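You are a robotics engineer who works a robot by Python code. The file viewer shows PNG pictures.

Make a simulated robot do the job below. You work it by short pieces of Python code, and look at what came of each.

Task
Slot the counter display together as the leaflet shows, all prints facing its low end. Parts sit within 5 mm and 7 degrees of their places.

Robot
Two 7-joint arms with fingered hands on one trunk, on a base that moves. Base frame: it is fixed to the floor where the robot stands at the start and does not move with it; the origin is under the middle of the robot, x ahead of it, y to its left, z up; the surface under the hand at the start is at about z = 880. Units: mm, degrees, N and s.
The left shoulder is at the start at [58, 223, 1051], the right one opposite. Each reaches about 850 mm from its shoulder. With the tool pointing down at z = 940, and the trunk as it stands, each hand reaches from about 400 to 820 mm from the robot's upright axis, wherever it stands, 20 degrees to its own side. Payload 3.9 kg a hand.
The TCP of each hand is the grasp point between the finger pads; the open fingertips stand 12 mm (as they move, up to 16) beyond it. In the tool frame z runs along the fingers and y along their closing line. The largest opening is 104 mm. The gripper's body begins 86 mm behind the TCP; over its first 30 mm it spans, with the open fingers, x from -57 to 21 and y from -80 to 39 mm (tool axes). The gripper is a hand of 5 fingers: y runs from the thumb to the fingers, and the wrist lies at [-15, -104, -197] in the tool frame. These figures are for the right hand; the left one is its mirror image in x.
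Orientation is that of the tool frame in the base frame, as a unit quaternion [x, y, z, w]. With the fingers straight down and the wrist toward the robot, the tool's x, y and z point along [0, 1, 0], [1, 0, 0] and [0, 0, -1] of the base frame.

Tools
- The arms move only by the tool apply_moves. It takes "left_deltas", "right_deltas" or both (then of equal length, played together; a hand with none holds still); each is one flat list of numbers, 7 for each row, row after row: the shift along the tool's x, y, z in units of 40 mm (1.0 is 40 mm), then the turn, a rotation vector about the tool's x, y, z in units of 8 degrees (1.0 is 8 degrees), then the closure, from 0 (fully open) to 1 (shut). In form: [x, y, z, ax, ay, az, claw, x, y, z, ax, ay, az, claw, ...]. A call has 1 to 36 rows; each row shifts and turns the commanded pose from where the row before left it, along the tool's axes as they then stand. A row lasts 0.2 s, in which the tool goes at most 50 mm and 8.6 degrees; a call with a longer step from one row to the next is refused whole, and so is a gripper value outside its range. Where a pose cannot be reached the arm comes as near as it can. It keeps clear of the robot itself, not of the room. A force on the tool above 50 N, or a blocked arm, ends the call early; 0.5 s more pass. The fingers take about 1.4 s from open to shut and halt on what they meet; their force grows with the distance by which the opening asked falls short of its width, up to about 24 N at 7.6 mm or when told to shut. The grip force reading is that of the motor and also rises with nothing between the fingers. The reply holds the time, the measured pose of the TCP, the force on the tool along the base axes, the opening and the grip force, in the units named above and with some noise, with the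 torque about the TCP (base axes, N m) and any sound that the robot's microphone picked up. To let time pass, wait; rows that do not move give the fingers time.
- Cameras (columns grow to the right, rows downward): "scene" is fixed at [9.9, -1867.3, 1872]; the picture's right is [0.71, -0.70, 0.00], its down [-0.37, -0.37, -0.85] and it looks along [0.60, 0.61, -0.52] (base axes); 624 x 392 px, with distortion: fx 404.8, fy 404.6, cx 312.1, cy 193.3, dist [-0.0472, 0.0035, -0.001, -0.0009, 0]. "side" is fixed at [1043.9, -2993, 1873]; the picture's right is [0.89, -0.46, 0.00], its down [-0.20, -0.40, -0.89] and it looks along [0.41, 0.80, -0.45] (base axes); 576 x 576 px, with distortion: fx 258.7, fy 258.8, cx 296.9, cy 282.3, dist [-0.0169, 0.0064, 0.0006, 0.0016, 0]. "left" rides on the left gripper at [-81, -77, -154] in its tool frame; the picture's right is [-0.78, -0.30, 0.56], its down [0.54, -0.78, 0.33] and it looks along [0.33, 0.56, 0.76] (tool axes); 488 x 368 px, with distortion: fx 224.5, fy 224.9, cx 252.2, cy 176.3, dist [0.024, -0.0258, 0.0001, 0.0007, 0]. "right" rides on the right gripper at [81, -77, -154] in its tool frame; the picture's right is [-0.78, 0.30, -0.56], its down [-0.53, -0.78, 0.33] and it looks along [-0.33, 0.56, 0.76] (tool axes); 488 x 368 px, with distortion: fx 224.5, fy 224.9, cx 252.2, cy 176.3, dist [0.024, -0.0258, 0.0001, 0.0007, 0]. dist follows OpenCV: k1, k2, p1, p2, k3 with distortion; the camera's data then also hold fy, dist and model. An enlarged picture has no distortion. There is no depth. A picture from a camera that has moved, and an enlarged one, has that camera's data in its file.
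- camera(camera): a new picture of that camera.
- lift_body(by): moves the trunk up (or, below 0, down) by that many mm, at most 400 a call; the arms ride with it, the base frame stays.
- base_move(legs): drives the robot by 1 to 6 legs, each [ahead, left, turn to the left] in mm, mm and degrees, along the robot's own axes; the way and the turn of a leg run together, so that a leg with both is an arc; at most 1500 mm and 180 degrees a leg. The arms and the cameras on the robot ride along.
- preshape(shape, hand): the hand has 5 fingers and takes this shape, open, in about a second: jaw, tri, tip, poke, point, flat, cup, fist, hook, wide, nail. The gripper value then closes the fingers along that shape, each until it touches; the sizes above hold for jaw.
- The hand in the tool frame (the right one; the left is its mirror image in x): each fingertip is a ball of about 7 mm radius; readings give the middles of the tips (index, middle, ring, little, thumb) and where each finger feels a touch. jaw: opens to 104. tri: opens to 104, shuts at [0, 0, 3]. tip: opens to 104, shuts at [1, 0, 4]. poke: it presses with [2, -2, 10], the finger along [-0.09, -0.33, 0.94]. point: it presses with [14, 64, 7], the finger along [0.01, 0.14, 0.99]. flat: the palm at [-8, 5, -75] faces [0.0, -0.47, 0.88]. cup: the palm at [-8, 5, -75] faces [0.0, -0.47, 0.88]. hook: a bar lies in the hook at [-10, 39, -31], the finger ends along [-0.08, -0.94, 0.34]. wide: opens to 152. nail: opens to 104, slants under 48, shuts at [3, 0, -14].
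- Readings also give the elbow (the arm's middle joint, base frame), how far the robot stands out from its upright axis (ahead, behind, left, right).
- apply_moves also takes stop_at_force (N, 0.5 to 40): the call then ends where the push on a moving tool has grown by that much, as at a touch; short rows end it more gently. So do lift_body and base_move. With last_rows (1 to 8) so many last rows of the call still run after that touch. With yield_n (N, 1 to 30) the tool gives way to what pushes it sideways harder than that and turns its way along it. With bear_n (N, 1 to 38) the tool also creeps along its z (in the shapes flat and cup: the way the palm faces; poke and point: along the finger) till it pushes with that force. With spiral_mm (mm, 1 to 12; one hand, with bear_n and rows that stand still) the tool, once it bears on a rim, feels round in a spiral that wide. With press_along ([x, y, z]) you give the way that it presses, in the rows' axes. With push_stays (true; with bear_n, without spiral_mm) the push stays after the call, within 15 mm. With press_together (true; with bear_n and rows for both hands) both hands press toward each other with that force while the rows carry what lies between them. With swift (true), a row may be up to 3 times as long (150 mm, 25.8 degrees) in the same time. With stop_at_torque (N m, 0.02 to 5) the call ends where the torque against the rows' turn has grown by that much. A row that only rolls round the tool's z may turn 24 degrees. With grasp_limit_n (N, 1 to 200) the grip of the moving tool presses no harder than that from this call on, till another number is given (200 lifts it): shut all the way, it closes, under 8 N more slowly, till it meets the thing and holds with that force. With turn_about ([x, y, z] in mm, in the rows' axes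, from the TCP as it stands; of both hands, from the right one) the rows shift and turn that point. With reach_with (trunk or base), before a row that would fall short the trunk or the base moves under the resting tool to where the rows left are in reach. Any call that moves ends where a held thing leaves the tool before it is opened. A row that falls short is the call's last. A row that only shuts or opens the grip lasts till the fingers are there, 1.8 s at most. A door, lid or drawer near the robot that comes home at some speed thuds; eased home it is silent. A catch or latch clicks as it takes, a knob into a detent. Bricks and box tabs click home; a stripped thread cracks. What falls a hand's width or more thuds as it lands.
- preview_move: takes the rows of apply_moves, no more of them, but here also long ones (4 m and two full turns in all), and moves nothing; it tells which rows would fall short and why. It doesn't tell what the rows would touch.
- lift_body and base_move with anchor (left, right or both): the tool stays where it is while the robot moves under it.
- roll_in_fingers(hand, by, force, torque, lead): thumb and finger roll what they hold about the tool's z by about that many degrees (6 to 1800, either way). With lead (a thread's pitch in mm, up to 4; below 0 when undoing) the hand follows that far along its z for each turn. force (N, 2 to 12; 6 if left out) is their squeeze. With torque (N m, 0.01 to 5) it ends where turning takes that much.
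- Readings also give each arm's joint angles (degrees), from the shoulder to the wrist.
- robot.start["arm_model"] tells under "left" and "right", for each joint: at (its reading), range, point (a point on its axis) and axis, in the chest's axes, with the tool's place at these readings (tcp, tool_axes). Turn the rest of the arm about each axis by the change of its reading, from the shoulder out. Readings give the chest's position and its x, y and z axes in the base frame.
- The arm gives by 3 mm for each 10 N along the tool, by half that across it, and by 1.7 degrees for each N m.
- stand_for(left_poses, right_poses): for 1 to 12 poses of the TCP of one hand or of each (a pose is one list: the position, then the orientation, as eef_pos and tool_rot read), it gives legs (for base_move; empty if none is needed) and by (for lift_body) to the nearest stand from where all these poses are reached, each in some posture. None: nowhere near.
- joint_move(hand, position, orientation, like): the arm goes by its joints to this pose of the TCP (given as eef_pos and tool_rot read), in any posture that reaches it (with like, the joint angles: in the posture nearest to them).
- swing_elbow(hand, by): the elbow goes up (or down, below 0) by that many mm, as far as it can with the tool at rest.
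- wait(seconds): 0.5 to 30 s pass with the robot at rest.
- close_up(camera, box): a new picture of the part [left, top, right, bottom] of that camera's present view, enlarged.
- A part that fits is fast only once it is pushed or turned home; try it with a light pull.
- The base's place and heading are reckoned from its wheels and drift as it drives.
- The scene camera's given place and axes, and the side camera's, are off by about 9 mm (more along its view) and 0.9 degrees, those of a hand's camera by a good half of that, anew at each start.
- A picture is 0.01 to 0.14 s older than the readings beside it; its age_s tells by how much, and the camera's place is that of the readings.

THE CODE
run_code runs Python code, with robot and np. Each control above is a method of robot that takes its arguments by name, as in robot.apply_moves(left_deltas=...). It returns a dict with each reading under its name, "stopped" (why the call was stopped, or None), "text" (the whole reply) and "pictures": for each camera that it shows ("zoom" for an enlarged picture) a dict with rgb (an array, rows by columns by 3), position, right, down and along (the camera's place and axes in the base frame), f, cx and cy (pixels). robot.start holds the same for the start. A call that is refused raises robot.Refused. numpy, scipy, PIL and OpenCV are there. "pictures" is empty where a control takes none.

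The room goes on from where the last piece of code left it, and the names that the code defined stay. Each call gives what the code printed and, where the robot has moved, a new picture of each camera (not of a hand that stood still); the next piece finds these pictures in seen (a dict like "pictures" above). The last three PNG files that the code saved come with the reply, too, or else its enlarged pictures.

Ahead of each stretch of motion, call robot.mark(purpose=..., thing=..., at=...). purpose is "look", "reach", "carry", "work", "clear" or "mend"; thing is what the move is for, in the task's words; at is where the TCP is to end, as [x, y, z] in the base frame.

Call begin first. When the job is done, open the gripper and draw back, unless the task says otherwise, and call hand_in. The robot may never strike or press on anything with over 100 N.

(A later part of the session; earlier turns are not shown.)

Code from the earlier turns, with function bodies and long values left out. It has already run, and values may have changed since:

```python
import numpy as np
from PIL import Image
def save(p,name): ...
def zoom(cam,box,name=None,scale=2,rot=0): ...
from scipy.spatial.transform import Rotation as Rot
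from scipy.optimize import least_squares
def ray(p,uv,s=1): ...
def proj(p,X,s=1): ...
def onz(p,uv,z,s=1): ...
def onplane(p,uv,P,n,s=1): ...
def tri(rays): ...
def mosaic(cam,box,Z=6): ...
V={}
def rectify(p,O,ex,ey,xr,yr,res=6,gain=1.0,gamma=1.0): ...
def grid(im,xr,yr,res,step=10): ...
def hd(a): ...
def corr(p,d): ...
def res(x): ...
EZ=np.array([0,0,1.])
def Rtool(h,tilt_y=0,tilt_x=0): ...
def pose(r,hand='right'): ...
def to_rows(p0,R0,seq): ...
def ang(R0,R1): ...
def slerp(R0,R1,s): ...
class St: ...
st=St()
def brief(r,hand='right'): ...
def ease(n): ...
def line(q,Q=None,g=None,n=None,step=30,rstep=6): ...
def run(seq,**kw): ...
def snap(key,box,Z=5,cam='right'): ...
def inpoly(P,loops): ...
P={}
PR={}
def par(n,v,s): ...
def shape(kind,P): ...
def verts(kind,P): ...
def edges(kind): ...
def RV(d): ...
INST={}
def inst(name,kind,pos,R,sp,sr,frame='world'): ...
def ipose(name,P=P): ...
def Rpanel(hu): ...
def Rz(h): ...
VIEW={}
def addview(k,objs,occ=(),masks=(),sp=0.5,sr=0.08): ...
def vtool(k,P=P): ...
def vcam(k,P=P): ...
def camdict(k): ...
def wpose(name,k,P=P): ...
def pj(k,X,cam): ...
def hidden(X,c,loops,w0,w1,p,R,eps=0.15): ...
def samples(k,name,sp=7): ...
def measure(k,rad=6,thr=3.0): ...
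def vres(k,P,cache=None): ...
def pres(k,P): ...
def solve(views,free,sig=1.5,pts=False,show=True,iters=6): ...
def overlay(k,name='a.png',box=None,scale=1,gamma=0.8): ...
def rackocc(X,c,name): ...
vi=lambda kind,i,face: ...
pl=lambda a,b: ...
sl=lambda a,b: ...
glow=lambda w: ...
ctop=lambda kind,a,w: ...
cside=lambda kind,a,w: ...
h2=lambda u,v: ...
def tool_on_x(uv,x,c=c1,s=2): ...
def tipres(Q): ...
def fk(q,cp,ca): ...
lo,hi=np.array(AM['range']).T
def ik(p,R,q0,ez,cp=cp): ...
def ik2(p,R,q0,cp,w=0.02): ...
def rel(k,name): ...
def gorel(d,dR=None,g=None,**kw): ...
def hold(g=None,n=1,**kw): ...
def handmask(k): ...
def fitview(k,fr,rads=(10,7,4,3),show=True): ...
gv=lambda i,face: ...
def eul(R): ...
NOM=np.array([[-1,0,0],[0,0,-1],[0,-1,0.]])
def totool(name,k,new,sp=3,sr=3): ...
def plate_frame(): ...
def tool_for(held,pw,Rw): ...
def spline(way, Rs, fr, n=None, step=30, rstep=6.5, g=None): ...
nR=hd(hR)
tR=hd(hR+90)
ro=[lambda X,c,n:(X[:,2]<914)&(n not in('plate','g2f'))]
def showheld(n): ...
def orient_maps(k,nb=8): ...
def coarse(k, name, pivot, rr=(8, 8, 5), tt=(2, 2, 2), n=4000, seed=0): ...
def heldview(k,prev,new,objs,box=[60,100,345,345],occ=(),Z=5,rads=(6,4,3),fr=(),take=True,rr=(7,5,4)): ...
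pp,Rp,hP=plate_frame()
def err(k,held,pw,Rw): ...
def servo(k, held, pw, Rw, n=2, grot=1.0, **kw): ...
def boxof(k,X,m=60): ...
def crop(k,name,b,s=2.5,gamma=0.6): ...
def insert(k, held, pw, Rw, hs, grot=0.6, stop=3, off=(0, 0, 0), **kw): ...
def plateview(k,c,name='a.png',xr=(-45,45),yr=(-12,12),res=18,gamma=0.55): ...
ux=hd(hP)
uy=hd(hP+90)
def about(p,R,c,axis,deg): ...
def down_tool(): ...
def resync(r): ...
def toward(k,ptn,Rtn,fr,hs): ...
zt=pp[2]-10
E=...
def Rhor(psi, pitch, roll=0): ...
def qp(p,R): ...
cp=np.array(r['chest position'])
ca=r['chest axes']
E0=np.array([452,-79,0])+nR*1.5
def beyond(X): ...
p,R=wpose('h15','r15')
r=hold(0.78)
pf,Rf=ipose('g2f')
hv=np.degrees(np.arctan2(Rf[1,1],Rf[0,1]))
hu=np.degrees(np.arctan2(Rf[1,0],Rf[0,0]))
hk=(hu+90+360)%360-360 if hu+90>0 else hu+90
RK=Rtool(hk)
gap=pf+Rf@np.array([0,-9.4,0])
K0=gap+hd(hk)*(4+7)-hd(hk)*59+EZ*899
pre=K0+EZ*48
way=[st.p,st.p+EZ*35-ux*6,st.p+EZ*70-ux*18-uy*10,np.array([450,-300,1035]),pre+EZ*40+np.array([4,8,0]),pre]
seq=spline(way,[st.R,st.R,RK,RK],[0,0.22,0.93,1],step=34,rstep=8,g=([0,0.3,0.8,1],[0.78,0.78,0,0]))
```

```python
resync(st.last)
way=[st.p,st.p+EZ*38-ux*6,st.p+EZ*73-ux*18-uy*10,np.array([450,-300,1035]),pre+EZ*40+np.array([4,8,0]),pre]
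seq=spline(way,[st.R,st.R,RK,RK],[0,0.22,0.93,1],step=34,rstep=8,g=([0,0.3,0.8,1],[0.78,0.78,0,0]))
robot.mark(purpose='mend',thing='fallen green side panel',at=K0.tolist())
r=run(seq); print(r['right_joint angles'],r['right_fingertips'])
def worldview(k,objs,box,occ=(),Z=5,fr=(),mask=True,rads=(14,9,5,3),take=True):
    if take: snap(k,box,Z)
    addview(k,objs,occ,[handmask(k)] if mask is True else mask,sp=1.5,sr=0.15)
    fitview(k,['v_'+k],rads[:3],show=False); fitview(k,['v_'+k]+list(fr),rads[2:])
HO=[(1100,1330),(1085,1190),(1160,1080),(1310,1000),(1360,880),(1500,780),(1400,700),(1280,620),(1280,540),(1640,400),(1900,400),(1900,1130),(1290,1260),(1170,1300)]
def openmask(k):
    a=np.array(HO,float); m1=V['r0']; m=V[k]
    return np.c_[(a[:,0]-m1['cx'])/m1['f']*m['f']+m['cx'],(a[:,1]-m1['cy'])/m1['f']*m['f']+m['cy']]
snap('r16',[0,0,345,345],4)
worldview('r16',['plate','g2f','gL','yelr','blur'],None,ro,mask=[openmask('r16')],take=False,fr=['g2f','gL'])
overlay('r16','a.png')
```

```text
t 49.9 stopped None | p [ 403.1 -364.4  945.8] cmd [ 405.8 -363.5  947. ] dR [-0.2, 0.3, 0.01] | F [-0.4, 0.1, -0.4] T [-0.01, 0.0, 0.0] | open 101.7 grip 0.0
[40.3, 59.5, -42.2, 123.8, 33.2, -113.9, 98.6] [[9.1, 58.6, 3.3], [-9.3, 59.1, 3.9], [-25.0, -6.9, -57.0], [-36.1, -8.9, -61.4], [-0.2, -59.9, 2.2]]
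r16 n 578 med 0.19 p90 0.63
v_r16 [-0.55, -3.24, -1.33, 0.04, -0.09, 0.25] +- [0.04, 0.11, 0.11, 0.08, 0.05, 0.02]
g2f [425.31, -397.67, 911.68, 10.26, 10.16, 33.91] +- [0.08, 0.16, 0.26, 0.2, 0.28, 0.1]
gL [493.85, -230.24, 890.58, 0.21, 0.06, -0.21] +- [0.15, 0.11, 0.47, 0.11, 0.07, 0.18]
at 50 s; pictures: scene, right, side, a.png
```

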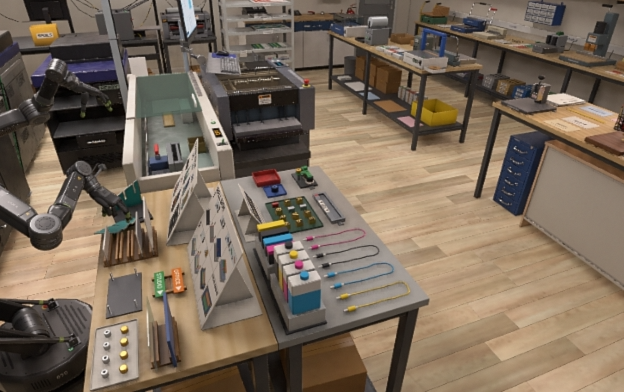

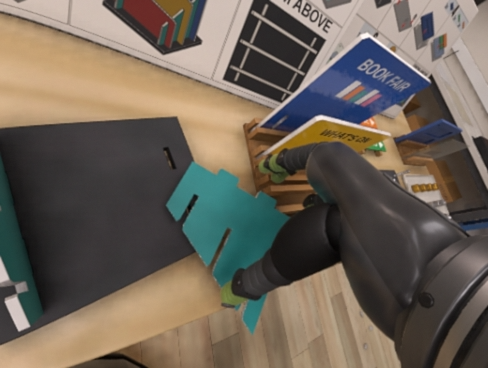

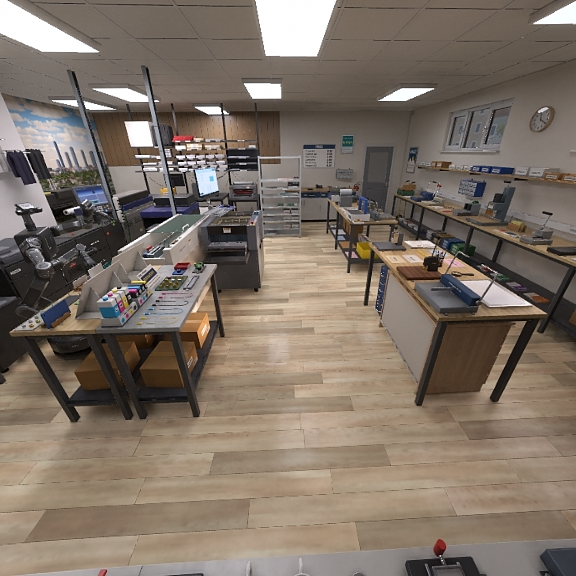

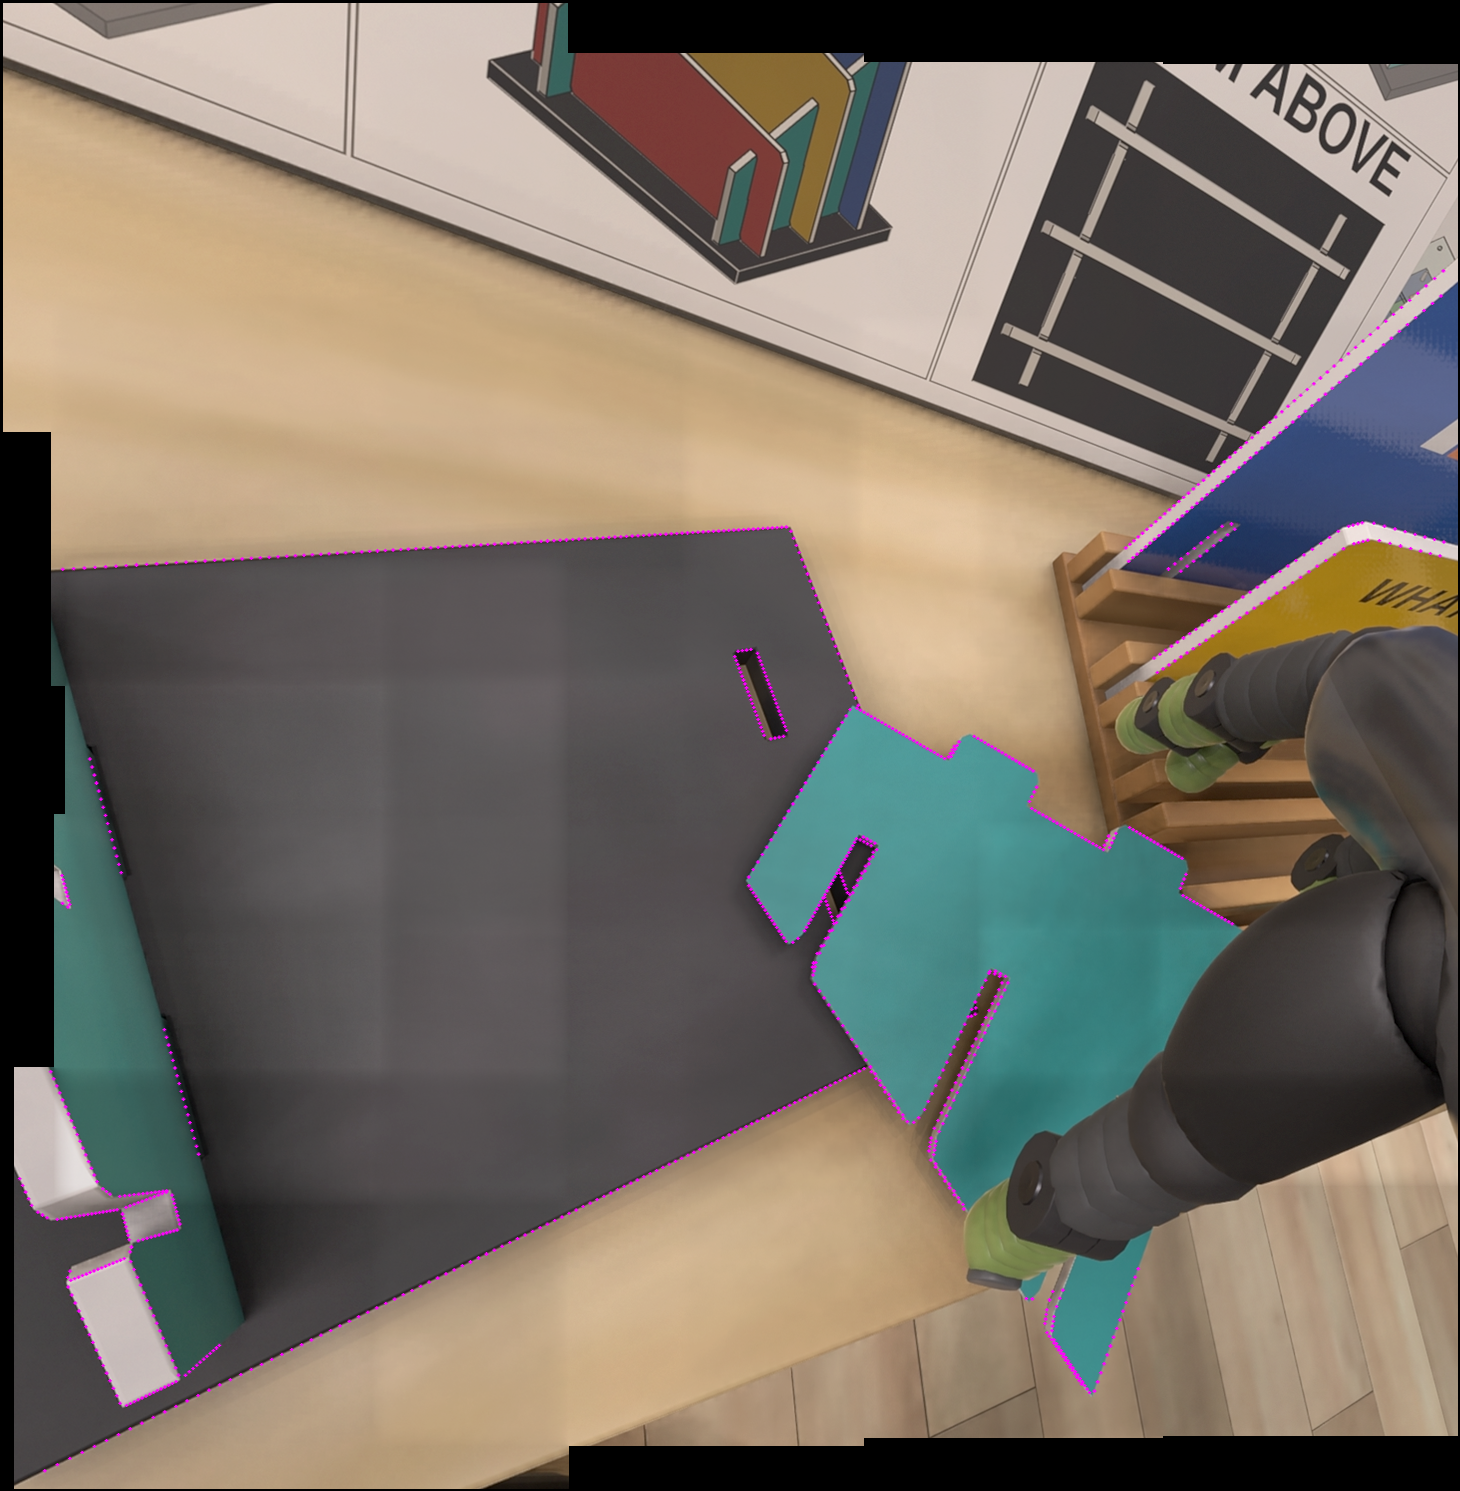

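```python
pf,Rf=ipose('g2f'); pt,Rt=vtool('r16')
gap=pf+Rf@np.array([0,-9.4,0]); gap[2]=0
yk=hd(hk)
K0=gap+yk*(9+7)-yk*59+EZ*899.5
d=K0-pt; print(pt,d)
seq=[(st.p+d*np.array([a,a,s]),st.R,0) for a,s in((0.8,0.15),(1,0.4),(1,0.65),(1,0.88))]
b=st.p+d
seq+=[(b-yk*s,st.R,0) for s in(2,7,13,19,25,30)]
r=run(seq,stop_at_force=4); print(r['right_joint angles'],r['right_fingertips'],r.get('right_touch'))
snap('r17',[60,60,345,368],4)
V['s17']=mosaic('scene',[80,170,175,275],6)
im=Image.fromarray(V['s17']['rgb']); im.resize((im.width*2,im.height*2),Image.LANCZOS).save('b.png')
Image.fromarray(V['r17']['rgb']).save('a.png')
```

```text
[ 401.9 -366.2  946.4] [  6.5  -2.2 -46.9]
t 53.4 stopped None | p [ 395.9 -338.9  901.2] cmd [ 397.2 -339.8  900.1] dR [-0.17, 0.19, 0.01] | F [0.1, 0.8, 1.4] T [-0.03, 0.02, -0.04] | open 101.4 grip 0.0
[35.5, 55.7, -45.8, 123.6, 26.6, -112.4, 102.6] [[9.1, 58.6, 3.3], [-9.3, 59.1, 3.9], [-25.0, -6.9, -57.0], [-36.1, -8.9, -61.4], [-0.2, -59.9, 2.2]] None
at 53 s; pictures: scene, right, side, b.png, a.png
```

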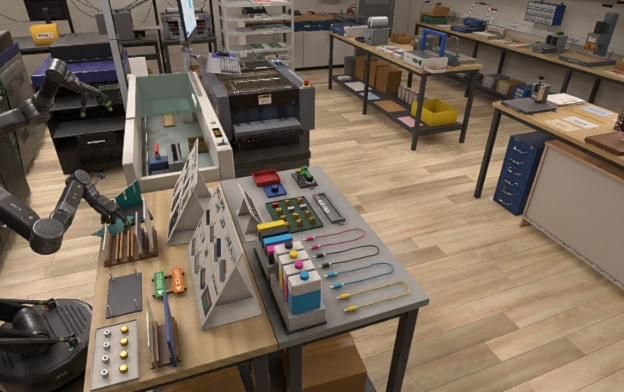

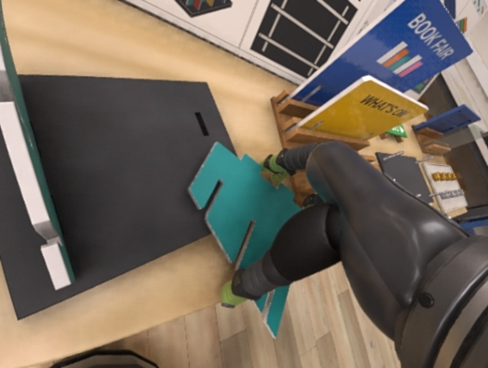

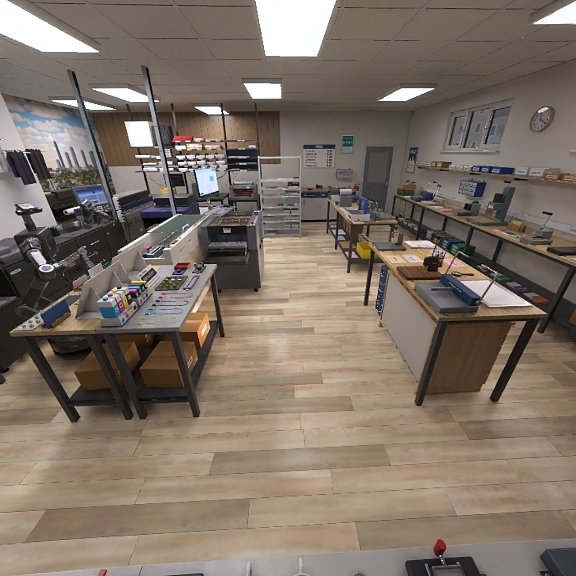

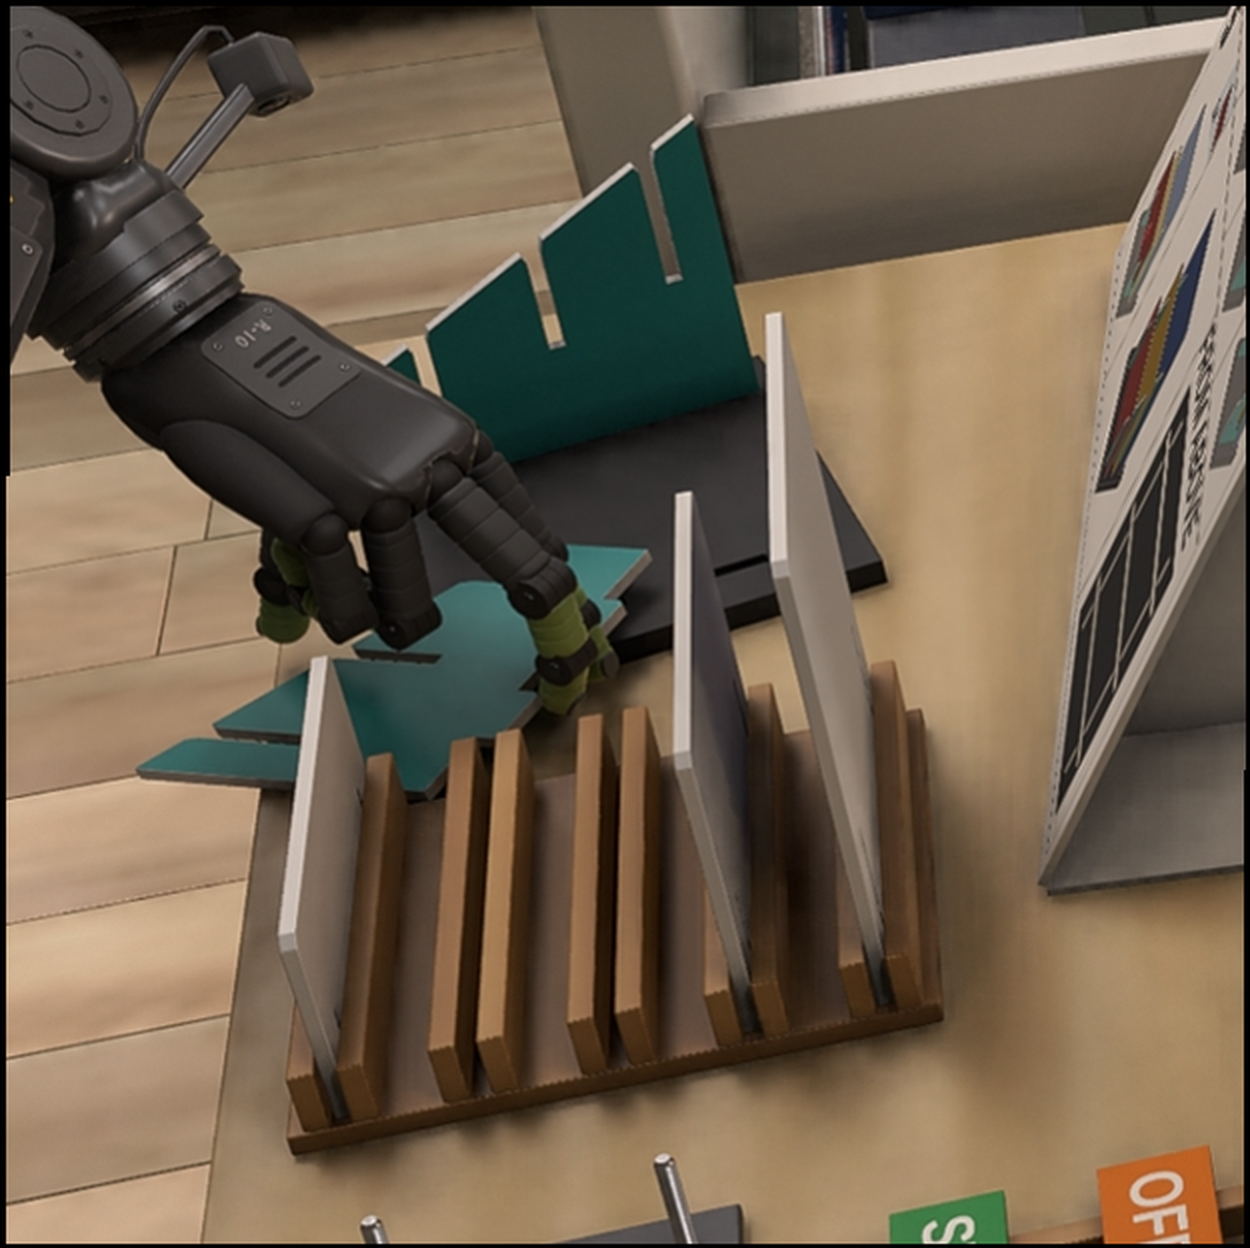

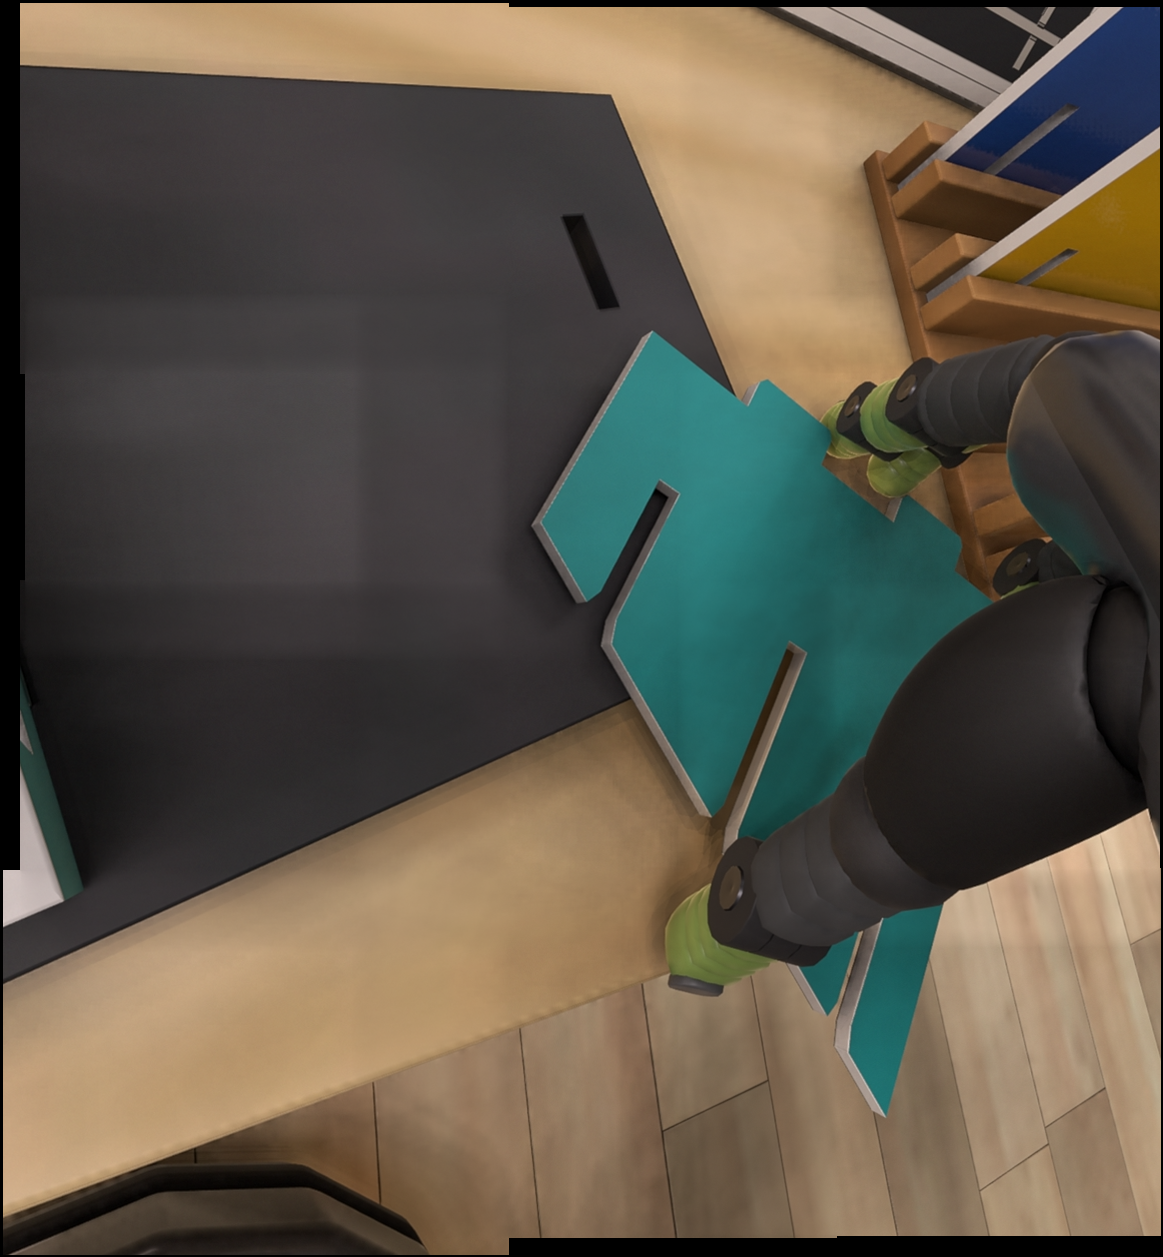

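```python
inst('g2g','green',pf-yk*17-EZ*18,Rf,20,20)
addview('r17',['plate','yelr','blur','g2g'],[lambda X,c,n:(X[:,2]<914)&(n in('yelr','blur'))],[openmask('r17')],sp=2,sr=0.15)
VIEW['r17']['pts']=[('g2g',gv(i,0),uv) for i,uv in[(0,(653,332)),(33,(541,524)),(14,(886,1115)),(29,(679,495)),(23,(806,653)),(20,(828,1016))]]+[('plate',pl(1,-1),(611,95))]
P['v_r17']=P['v_r16'].copy(); PR['v_r17'][0][:]=P['v_r16']
solve(['r17'],['g2g'],pts=True,iters=15,show=False)
fitview('r17',['v_r17','g2g'],(8,5,3))
def rep(n):
    p,R=ipose(n); print(n,p,R.round(3).tolist())
    for uv in((64.8,119.6),(45,80),(45,70),(9,45),(64.8,0),(-64.8,0),(-64.8,50),(0,-9)):
        X=p+R@np.array([*uv,0]); print('  ',uv,X,round(beyond(X),1))
rep('g2g'); pt,Rt=vtool('r17'); p,R=ipose('g2g')
for tp in np.array(st.last['right_fingertips'])[[0,1,4]]: X=pt+Rt@tp; print(X,R.T@(X-p),Rp.T@(X-pp))
overlay('r17','a.png')
```

```text
r17 n 507 med 0.2 p90 0.57
v_r17 [0.8, -2.64, -1.2, 0.06, -0.05, 0.26] +- [0.03, 0.18, 0.25, 0.09, 0.09, 0.03]
g2g [416.58, -379.25, 897.87, -6.39, -12.38, 1.12] +- [0.08, 0.2, 0.28, 0.14, 0.18, 0.06]
g2g [ 416.6 -379.3  897.9] [[-0.848, -0.51, 0.143], [-0.52, 0.853, -0.04], [-0.102, -0.108, -0.989]]
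   (64.8, 119.6) [ 300.6 -310.9  878.3] 41.1
   (45, 80) [ 337.6 -334.4  884.6] -2.3
   (45, 70) [ 342.7 -342.9  885.7] -10.6
   (9, 45) [ 386.  -345.5  892.1] -50.9
   (64.8, 0) [ 361.6 -412.9  891.3] -57.2
   (-64.8, 0) [ 471.5 -345.6  904.5] -128.5
   (-64.8, 50) [ 446.  -302.9  899.1] -87.4
   (0, -9) [ 421.2 -386.9  898.8] -100.3
[ 432.2 -387.9  898.1] [ -8.8 -15.3   2.3] [ -31.1 -106.9    6.5]
[ 416.6 -397.6  897.5] [  9.6 -15.6   1.1] [ -44.6 -119.4    5.9]
[ 363.9 -290.5  899.2] [ -1.6 102.4 -12.4] [-116.2  -24.     7.6]
at 53 s; pictures: a.png
```

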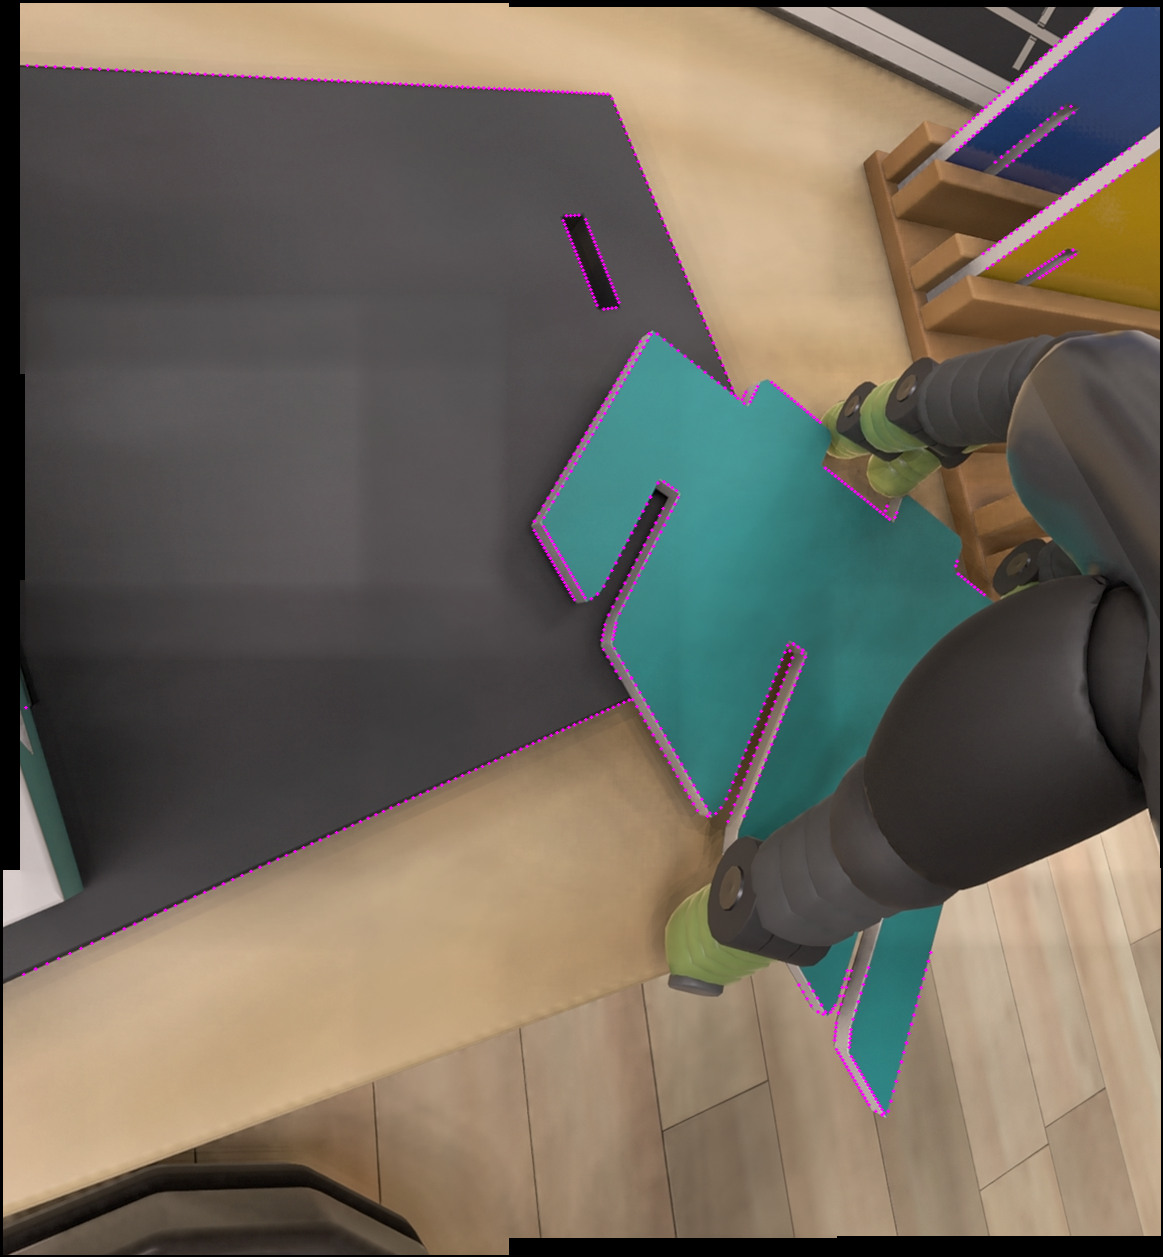

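```python
dv=hd(137)
r=run([(st.p+dv*s-EZ*min(1.0,s/6),st.R,0) for s in(4,9,14,19,24,27)],stop_at_force=4); print(r['right_joint angles'],r.get('right_touch'))
snap('r18',[60,60,345,368],4)
p,R=ipose('g2g'); inst('g2i','green',p+dv*25,R,10,10)
addview('r18',['plate','yelr','blur'],[lambda X,c,n:(X[:,2]<914)&(n in('yelr','blur')),'g2i'],[openmask('r18')],sp=2,sr=0.15)
P['v_r18']=P['v_r17'].copy(); PR['v_r18'][0][:]=P['v_r17']
fitview('r18',['v_r18'],(10,6,4),show=False)
VIEW['r18']['objs'].append('g2i'); VIEW['r18']['occ'].pop()
coarse('r18','g2i',p+dv*25+R@np.array([9,45,0]),(3,3,8),(5,5,2),n=8000)
fitview('r18',['v_r18','g2i'],(6,4,3)); rep('g2i')
overlay('r18','a.png')
```

```text
t 55.1 stopped None | p [ 375.5 -322.2  898.4] cmd [ 377.5 -321.4  899.1] dR [-0.2, 0.3, 0.01] | F [0.6, -0.6, 1.2] T [0.02, 0.01, 0.01] | open 101.4 grip 0.0
[35.2, 55.0, -48.3, 127.6, 26.3, -115.6, 106.5] None
coarse g2i 0.92 [-2.4 -1.6 -3.2  1.8 -0.8  3.3]
r18 n 452 med 0.26 p90 0.77
v_r18 [-0.24, -3.37, -1.63, 0.06, -0.05, 0.17] +- [0.04, 0.28, 0.36, 0.11, 0.1, 0.03]
g2i [396.71, -363.98, 891.93, 0.06, 1.84, 0.69] +- [0.09, 0.29, 0.36, 0.15, 0.18, 0.08]
g2i [ 396.7 -364.   891.9] [[-0.826, -0.547, 0.132], [-0.554, 0.832, -0.019], [-0.099, -0.088, -0.991]]
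   (64.8, 119.6) [ 277.7 -300.4  874.9] 66.3
   (45, 80) [ 315.7 -322.3  880.4] 22.6
   (45, 70) [ 321.2 -330.7  881.3] 14.1
   (9, 45) [ 364.6 -331.5  887.1] -25.6
   (64.8, 0) [ 343.2 -399.9  885.5] -35.0
   (-64.8, 0) [ 450.3 -328.1  898.4] -101.9
   (-64.8, 50) [ 422.9 -286.5  894. ] -59.5
   (0, -9) [ 401.6 -371.5  892.7] -76.0
at 55 s; pictures: scene, right, side, a.png
```

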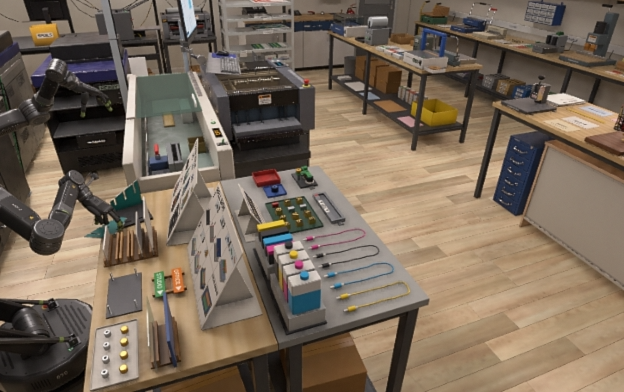

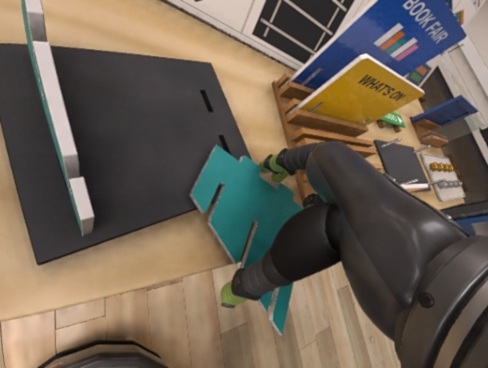

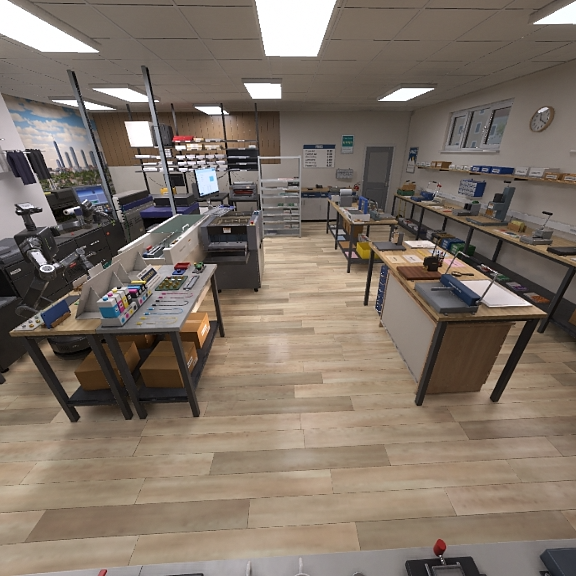

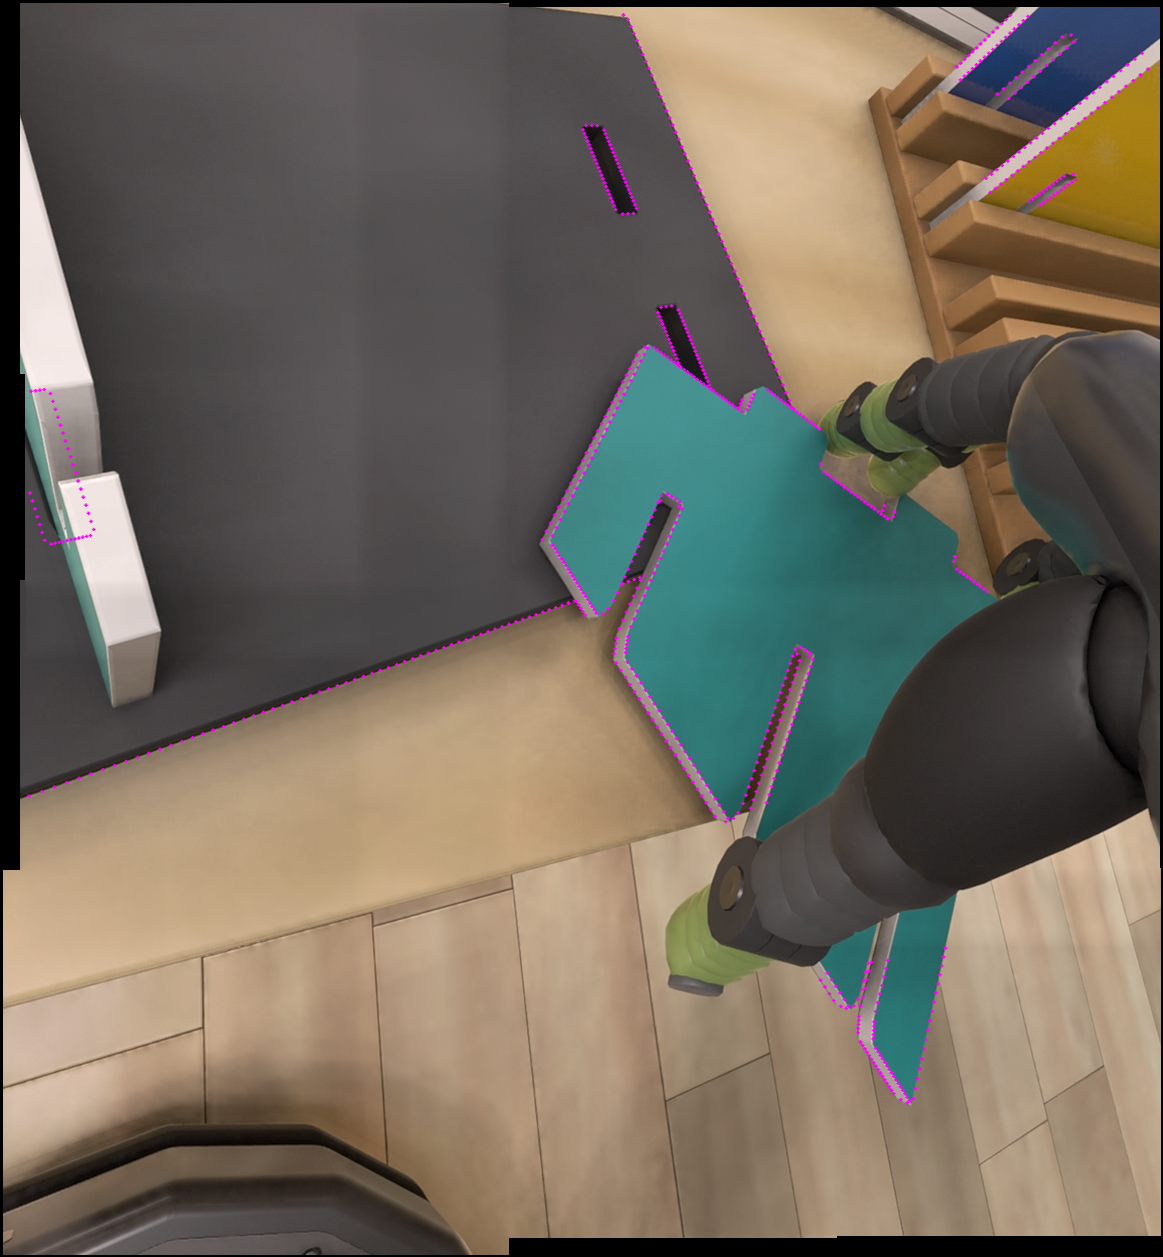

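```python
def sdf_poly(Pt,loop):
    a=loop;e=np.roll(loop,-1,0)-a; w=Pt[:,None]-a; t=np.clip((w*e).sum(2)/(e*e).sum(1),0,1)
    d=np.linalg.norm(w-t[...,None]*e,axis=2).min(1); return np.where(inpoly(Pt,[loop]),-d,d)
def sdf_prism(X,loop,w0,w1,p,R):
    a=(X-p)@R; d=sdf_poly(a[:,:2],loop); h=np.maximum(w0-a[:,2],a[:,2]-w1)
    return np.hypot(np.maximum(d,0),np.maximum(h,0))+np.minimum(np.maximum(d,h),0)
def rectl(x0,x1,y0,y1): return np.array([[x0,y0],[x1,y0],[x1,y1],[x0,y1]],float)
RRK=np.column_stack([nR,tR,EZ])
FIX={'table':(rectl(0,900,-1100,0),-35,0,np.array([*E0[:2],zt]),RRK),'rack':(rectl(-17,177,-82,82),0,29.5,np.array([*ipose('redr')[0][:2],zt]),RRK),
     'leaflet':(rectl(305,500,-480,-30),0,300,np.array([*E0[:2],zt]),RRK)}
def handpts(g):
    o=104*(1-g); o=max(o,5)
    ch=[[((0,-7-o/2,3),7),((0,-16-o*.43,-19),9),((0,-45-o*.1,-55),12),((0,-40,-85),22)],
        [((9,7+o/2,4),7),((9,17+o*.40,-10),8),((9,30+.2*o,-32),9),((9,25,-80),12)],
        [((-9,7+o/2,4),7),((-9,19+o*.42,-7),8),((-9,33+.25*o,-33),9),((-9,27,-85),12)],
        [((-25,-7,-57),7),((-27,-7,-40),8),((-27,20,-36),10),((-27,22,-82),12)],
        [((-43,-8,-48),8),((-43,10,-46),9),((-45,12,-78),11)],
        [((-15,-5,-102),32),((-15,-45,-130),38),((-15,-75,-165),45),((-15,-104,-197),55)],[((88,-82,-162),24),((20,-95,-175),12)]]
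    X=[];r=[]
    for c in ch:
        for (a,ra),(b,rb) in zip(c[:-1],c[1:]):
            for t in np.linspace(0,1,5): X.append(np.array(a)*(1-t)+np.array(b)*t); r.append(ra*(1-t)+rb*t)
    return np.array(X),np.array(r)
def outline(kind):
    L=shape(kind,P)[0][0]; X=[a+(b-a)*t for a,b in zip(L,np.roll(L,-1,0)) for t in np.linspace(0,1,2+int(np.linalg.norm(b-a)/8))]
    return np.c_[X,np.zeros(len(X))]
def clear(seq,objs,held=None,sub=2,verbose=True):
    ob=dict(FIX)
    for n in objs:
        lo_,w0,w1=shape(INST[n][0],P); ob[n]=(lo_[0],w0,w1,*ipose(n))
    prev=(st.p,st.R,st.g); out=[]
    for i,(q,Q,g) in enumerate(seq):
        best={}
        for s in np.arange(1,sub+1)/sub:
            p_=prev[0]+(q-prev[0])*s; R_=slerp(prev[1],Q,s); X,r=handpts(prev[2]+(g-prev[2])*s); parts={'hand':(X@R_.T+p_,r)}
            if held:
                hp,hR_=ipose(held); parts['held']=((outline(INST[held][0])@hR_.T+hp)@R_.T+p_,2.5)
            for pn,(X,r) in parts.items():
                for n,o in ob.items():
                    d=float((sdf_prism(X,*o)-r).min()); best[pn]=min(best.get(pn,(1e9,'')),(round(d,1),n))
        out.append(best); prev=(q,Q,g)
        if verbose: print(i,q,round(g,2),best)
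    return out
def track(seq,q0,cp):
    q=np.array(q0,float); out=[]
    for p_,R_,g in seq:
        qp_=q.copy(); mid=(lo+hi)/2; half=(hi-lo)/2
        f=lambda x:np.r_[(lambda a:np.r_[a[0]-p_,np.degrees(Rot.from_matrix(a[1]@R_.T).as_rotvec())*5])(fk(x,cp,ca)),(x-qp_)*0.03,((x-mid)/half)**5*1.0]
        q=least_squares(f,np.clip(q,lo+.01,hi-.01),bounds=(lo,hi)).x; out.append(q)
    return np.array(out)
pg,Rg=ipose('g2i')
def grasp_pose(pg,Rg,uv,ty,tx,ymid=-2.4):
    Rt=Rg@NOM.T@RV([0,ty,0])@RV([tx,0,0]); c=pg+Rg@np.array([*uv,0.]); return c-Rt@np.array([0,ymid,3.5]),Rt
PG,RGf=grasp_pose(pg,Rg,(28,78),-15,0); print(PG,RGf.round(2).tolist())
preG=PG-RGf[:,2]*62
way=[st.p,st.p+EZ*32+yk*2,np.array([335,-283,955]),np.array([305,-250,925]),preG]
seq=spline(way,[st.R,st.R,RGf,RGf],[0,0.16,0.97,1],step=25,rstep=7,g=([0,0.35,0.9,1],[0,0,0.72,0.72]))
_=clear(seq+[(preG+RGf[:,2]*s,RGf,0.76) for s in(20,40,62)],['g2i','gL','redr','yelr','plate'])
print(robot.preview_move(right_deltas=to_rows(st.p,st.R,seq+[(PG,RGf,0.76)]))['text'])
print(track(seq,st.last['right_joint angles'],np.array(st.last['chest position'])))
```

```text
[ 329.5 -311.2  884.4] [[0.94, -0.13, 0.31], [0.32, 0.02, -0.95], [0.12, 0.99, 0.06]]
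0 [ 378.1 -322.5  910.4] 0.0 {'hand': (-0.6, 'g2i')}
1 [ 378.5 -323.1  930.9] 0.0 {'hand': (14.0, 'g2i')}
2 [ 376.  -320.9  937.2] 0.0 {'hand': (30.5, 'g2i')}
3 [ 369.8 -315.4  942.9] 0.0 {'hand': (40.5, 'g2i')}
4 [ 361.6 -307.9  947.6] 0.0 {'hand': (43.7, 'g2i')}
5 [ 352.5 -299.6  951.4] 0.04 {'hand': (47.2, 'g2i')}
6 [ 343.5 -291.2  953.9] 0.11 {'hand': (50.2, 'g2i')}
7 [ 335.6 -283.6  955. ] 0.18 {'hand': (52.3, 'g2i')}
8 [ 328.4 -276.1  953.4] 0.25 {'hand': (53.1, 'g2i')}
9 [ 320.8 -267.8  949. ] 0.32 {'hand': (53.5, 'g2i')}
10 [ 313.6 -259.8  942.5] 0.39 {'hand': (53.9, 'g2i')}
11 [ 308.  -253.4  934.8] 0.46 {'hand': (53.7, 'g2i')}
12 [ 305.1 -250.1  926.6] 0.54 {'hand': (50.7, 'g2i')}
13 [ 305. -250.  918.] 0.61 {'hand': (45.4, 'g2i')}
14 [ 305.4 -250.2  908.1] 0.68 {'hand': (41.0, 'g2i')}
15 [ 306.5 -250.8  897.1] 0.72 {'hand': (37.9, 'g2i')}
16 [ 308.1 -251.6  888.4] 0.72 {'hand': (36.6, 'g2i')}
17 [ 309.9 -252.5  880.7] 0.72 {'hand': (37.0, 'g2i')}
18 [ 316.2 -271.4  881.9] 0.76 {'hand': (19.6, 'g2i')}
19 [ 322.5 -290.4  883.1] 0.76 {'hand': (7.9, 'g2i')}
20 [ 329.5 -311.2  884.4] 0.76 {'hand': (3.3, 'table')}
right hand would fall short: row 7, 8, 9, 10, 11, 12, 13, 14, 15, 16, 17, 18, 19 (row 7: joint 6, 7 at its end (1 is at the shoulder); short by 9.0 mm and 4.0 degrees; another posture of the arm reaches the last pose; with reach_with the robot looks for a place from which the rows are in reach)
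right fingertips at the last pose, as now bent (base frame): [[330.0, -311.0, 945.0], [313.0, -316.0, 942.0], [288.0, -267.0, 871.0], [276.0, -265.0, 868.0], [337.0, -315.0, 825.0]]
[[  40.6   57.5  -52.7  127.8   30.6 -114.4  109.1]
 [  48.5   59.6  -58.2  129.    35.7 -115.   111.8]
 [  69.9   59.8  -85.5  130.9   38.3 -115.   125. ]
 [  90.    53.6 -111.4  132.6   43.6 -115.   140.1]
 [ 101.3   43.2 -127.7  133.6   50.5 -115.   155. ]
 [ 106.1   31.6 -136.8  133.8   58.2 -115.   168.1]
 [ 107.8   24.6 -140.   132.    63.4 -115.   172. ]
 [ 108.7   18.8 -142.   128.6   68.  -115.   172. ]
 [ 108.7   11.3 -144.4  123.7   73.6 -115.   172. ]
 [ 107.5    2.4 -147.   117.5   80.6 -115.   172. ]
 [ 107.5   -3.9 -147.   113.8   87.1 -115.   172. ]
 [ 108.1   -9.3 -147.   111.6   92.4 -115.   172. ]
 [ 109.5  -14.2 -147.   110.8   97.2 -115.   172. ]
 [ 111.7  -19.3 -147.   111.   101.8 -115.   172. ]
 [ 113.7  -23.  -147.   111.7  105.1 -115.   172. ]
 [ 114.2  -23.  -147.   112.3  105.3 -115.   172. ]
 [ 114.5  -23.  -147.   112.7  105.4 -115.   172. ]
 [ 113.6  -23.  -147.   112.   105.  -115.   172. ]]
at 55 s; pictures: scene, side
```

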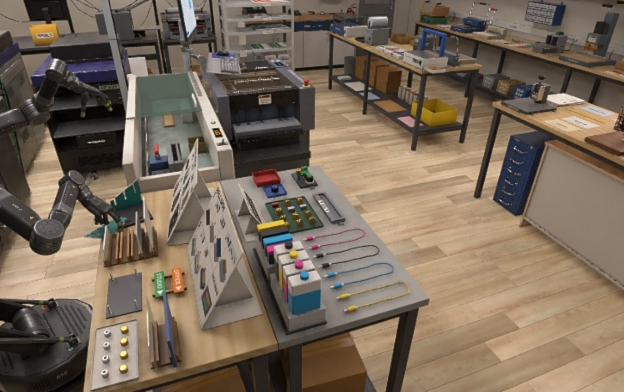

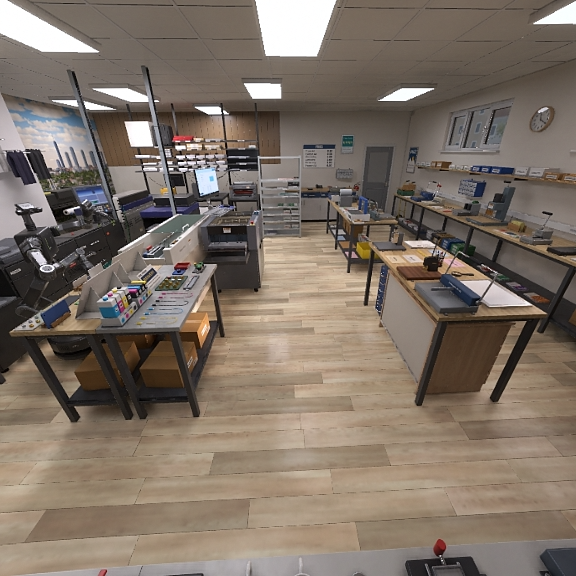

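```python
cp=np.array(st.last['chest position']); ca=st.last['chest axes']; qn=np.array(st.last['right_joint angles'])
for ty in(-15,-5,12):
  for tx in(0,10):
    PG,RGf=grasp_pose(pg,Rg,(28,78) if ty<10 else (45,76),ty,tx); preG=PG-RGf[:,2]*62
    for nm,pp_ in(('pre',preG),('grasp',PG)):
        q,e,el=ik2(pp_,RGf,np.array([-15,10,-24,94,-120,-92,106.]),cp); print(ty,tx,nm,q,round(e,1),el,'wrist',fk(q,cp,ca)[2][5],'margin',np.minimum(q-lo,hi-q).min().round(0))
    print('   ',robot.stand_for(right_poses=[qp(preG,RGf),qp(PG,RGf)])['text'].replace('\n',' | '))
```

```text
-15 0 pre [  -5.7   -4.   -23.2   75.2 -133.2 -111.2  106.8] 0.0 [  -4.4 -192.   882.3] wrist [247.5 -72.4 763.7] margin 4.0
-15 0 grasp [  -5.     0.5  -17.8   77.7 -129.2 -105.4  109.9] 0.0 [   0.2 -219.2  880.6] wrist [ 267.  -131.2  767.4] margin 10.0
    legs: [] | by: -100.0
-15 10 pre [  -9.2   -3.8  -25.9   87.  -126.7 -105.3  101.3] 0.0 [ -24.7 -191.9  884.2] wrist [237.  -58.6 809.6] margin 10.0
-15 10 grasp [  -7.9    0.2  -19.5   87.1 -121.9 -100.   105.3] 0.0 [ -17.1 -216.8  881.9] wrist [ 257.6 -116.6  802.6] margin 15.0
    legs: [] | by: 0.0
-5 0 pre [ -11.2    1.5  -26.3   80.9 -133.  -106.5  111.5] 0.0 [ -36.8 -222.   884.5] wrist [206.9 -93.2 758.7] margin 8.0
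-5 0 grasp [  -9.     5.7  -21.2   81.9 -128.4 -101.2  114.4] 0.0 [ -23.3 -247.8  883.5] wrist [ 236.3 -147.6  763.6] margin 14.0
    legs: [] | by: 0.0
-5 10 pre [ -15.1    2.   -28.5   92.7 -126.2 -100.   105.7] 0.0 [ -58.5 -224.5  888.7] wrist [194.2 -80.3 804.3] margin 15.0
-5 10 grasp [ -12.4    5.7  -22.4   91.5 -121.   -95.1  109.4] 0.0 [ -42.3 -247.6  886.4] wrist [ 224.5 -134.   798.5] margin 20.0
    legs: [] | by: 0.0
12 0 pre [ -20.9   13.5  -28.8   88.8 -132.2 -101.   122.7] 0.0 [ -88.  -289.8  904.4] wrist [ 135.2 -154.7  750.3] margin 14.0
12 0 grasp [ -16.4   17.2  -25.1   88.1 -126.8  -96.1  124.8] 0.0 [ -61.6 -311.3  902.1] wrist [ 179. -198.  757.] margin 19.0
    legs: [] | by: 0.0
12 10 pre [ -25.4   15.6  -30.5  100.8 -124.9  -93.7  116.4] 0.0 [-110.6 -300.8  915.8] wrist [ 119.2 -144.2  795.6] margin 21.0
12 10 grasp [ -20.4   18.4  -25.6   98.  -119.2  -89.   119.3] 0.0 [ -82.4 -317.8  910.1] wrist [ 163.8 -187.1  791.4] margin 26.0
    legs: [] | by: 0.0
at 55 s; pictures: scene, side
```

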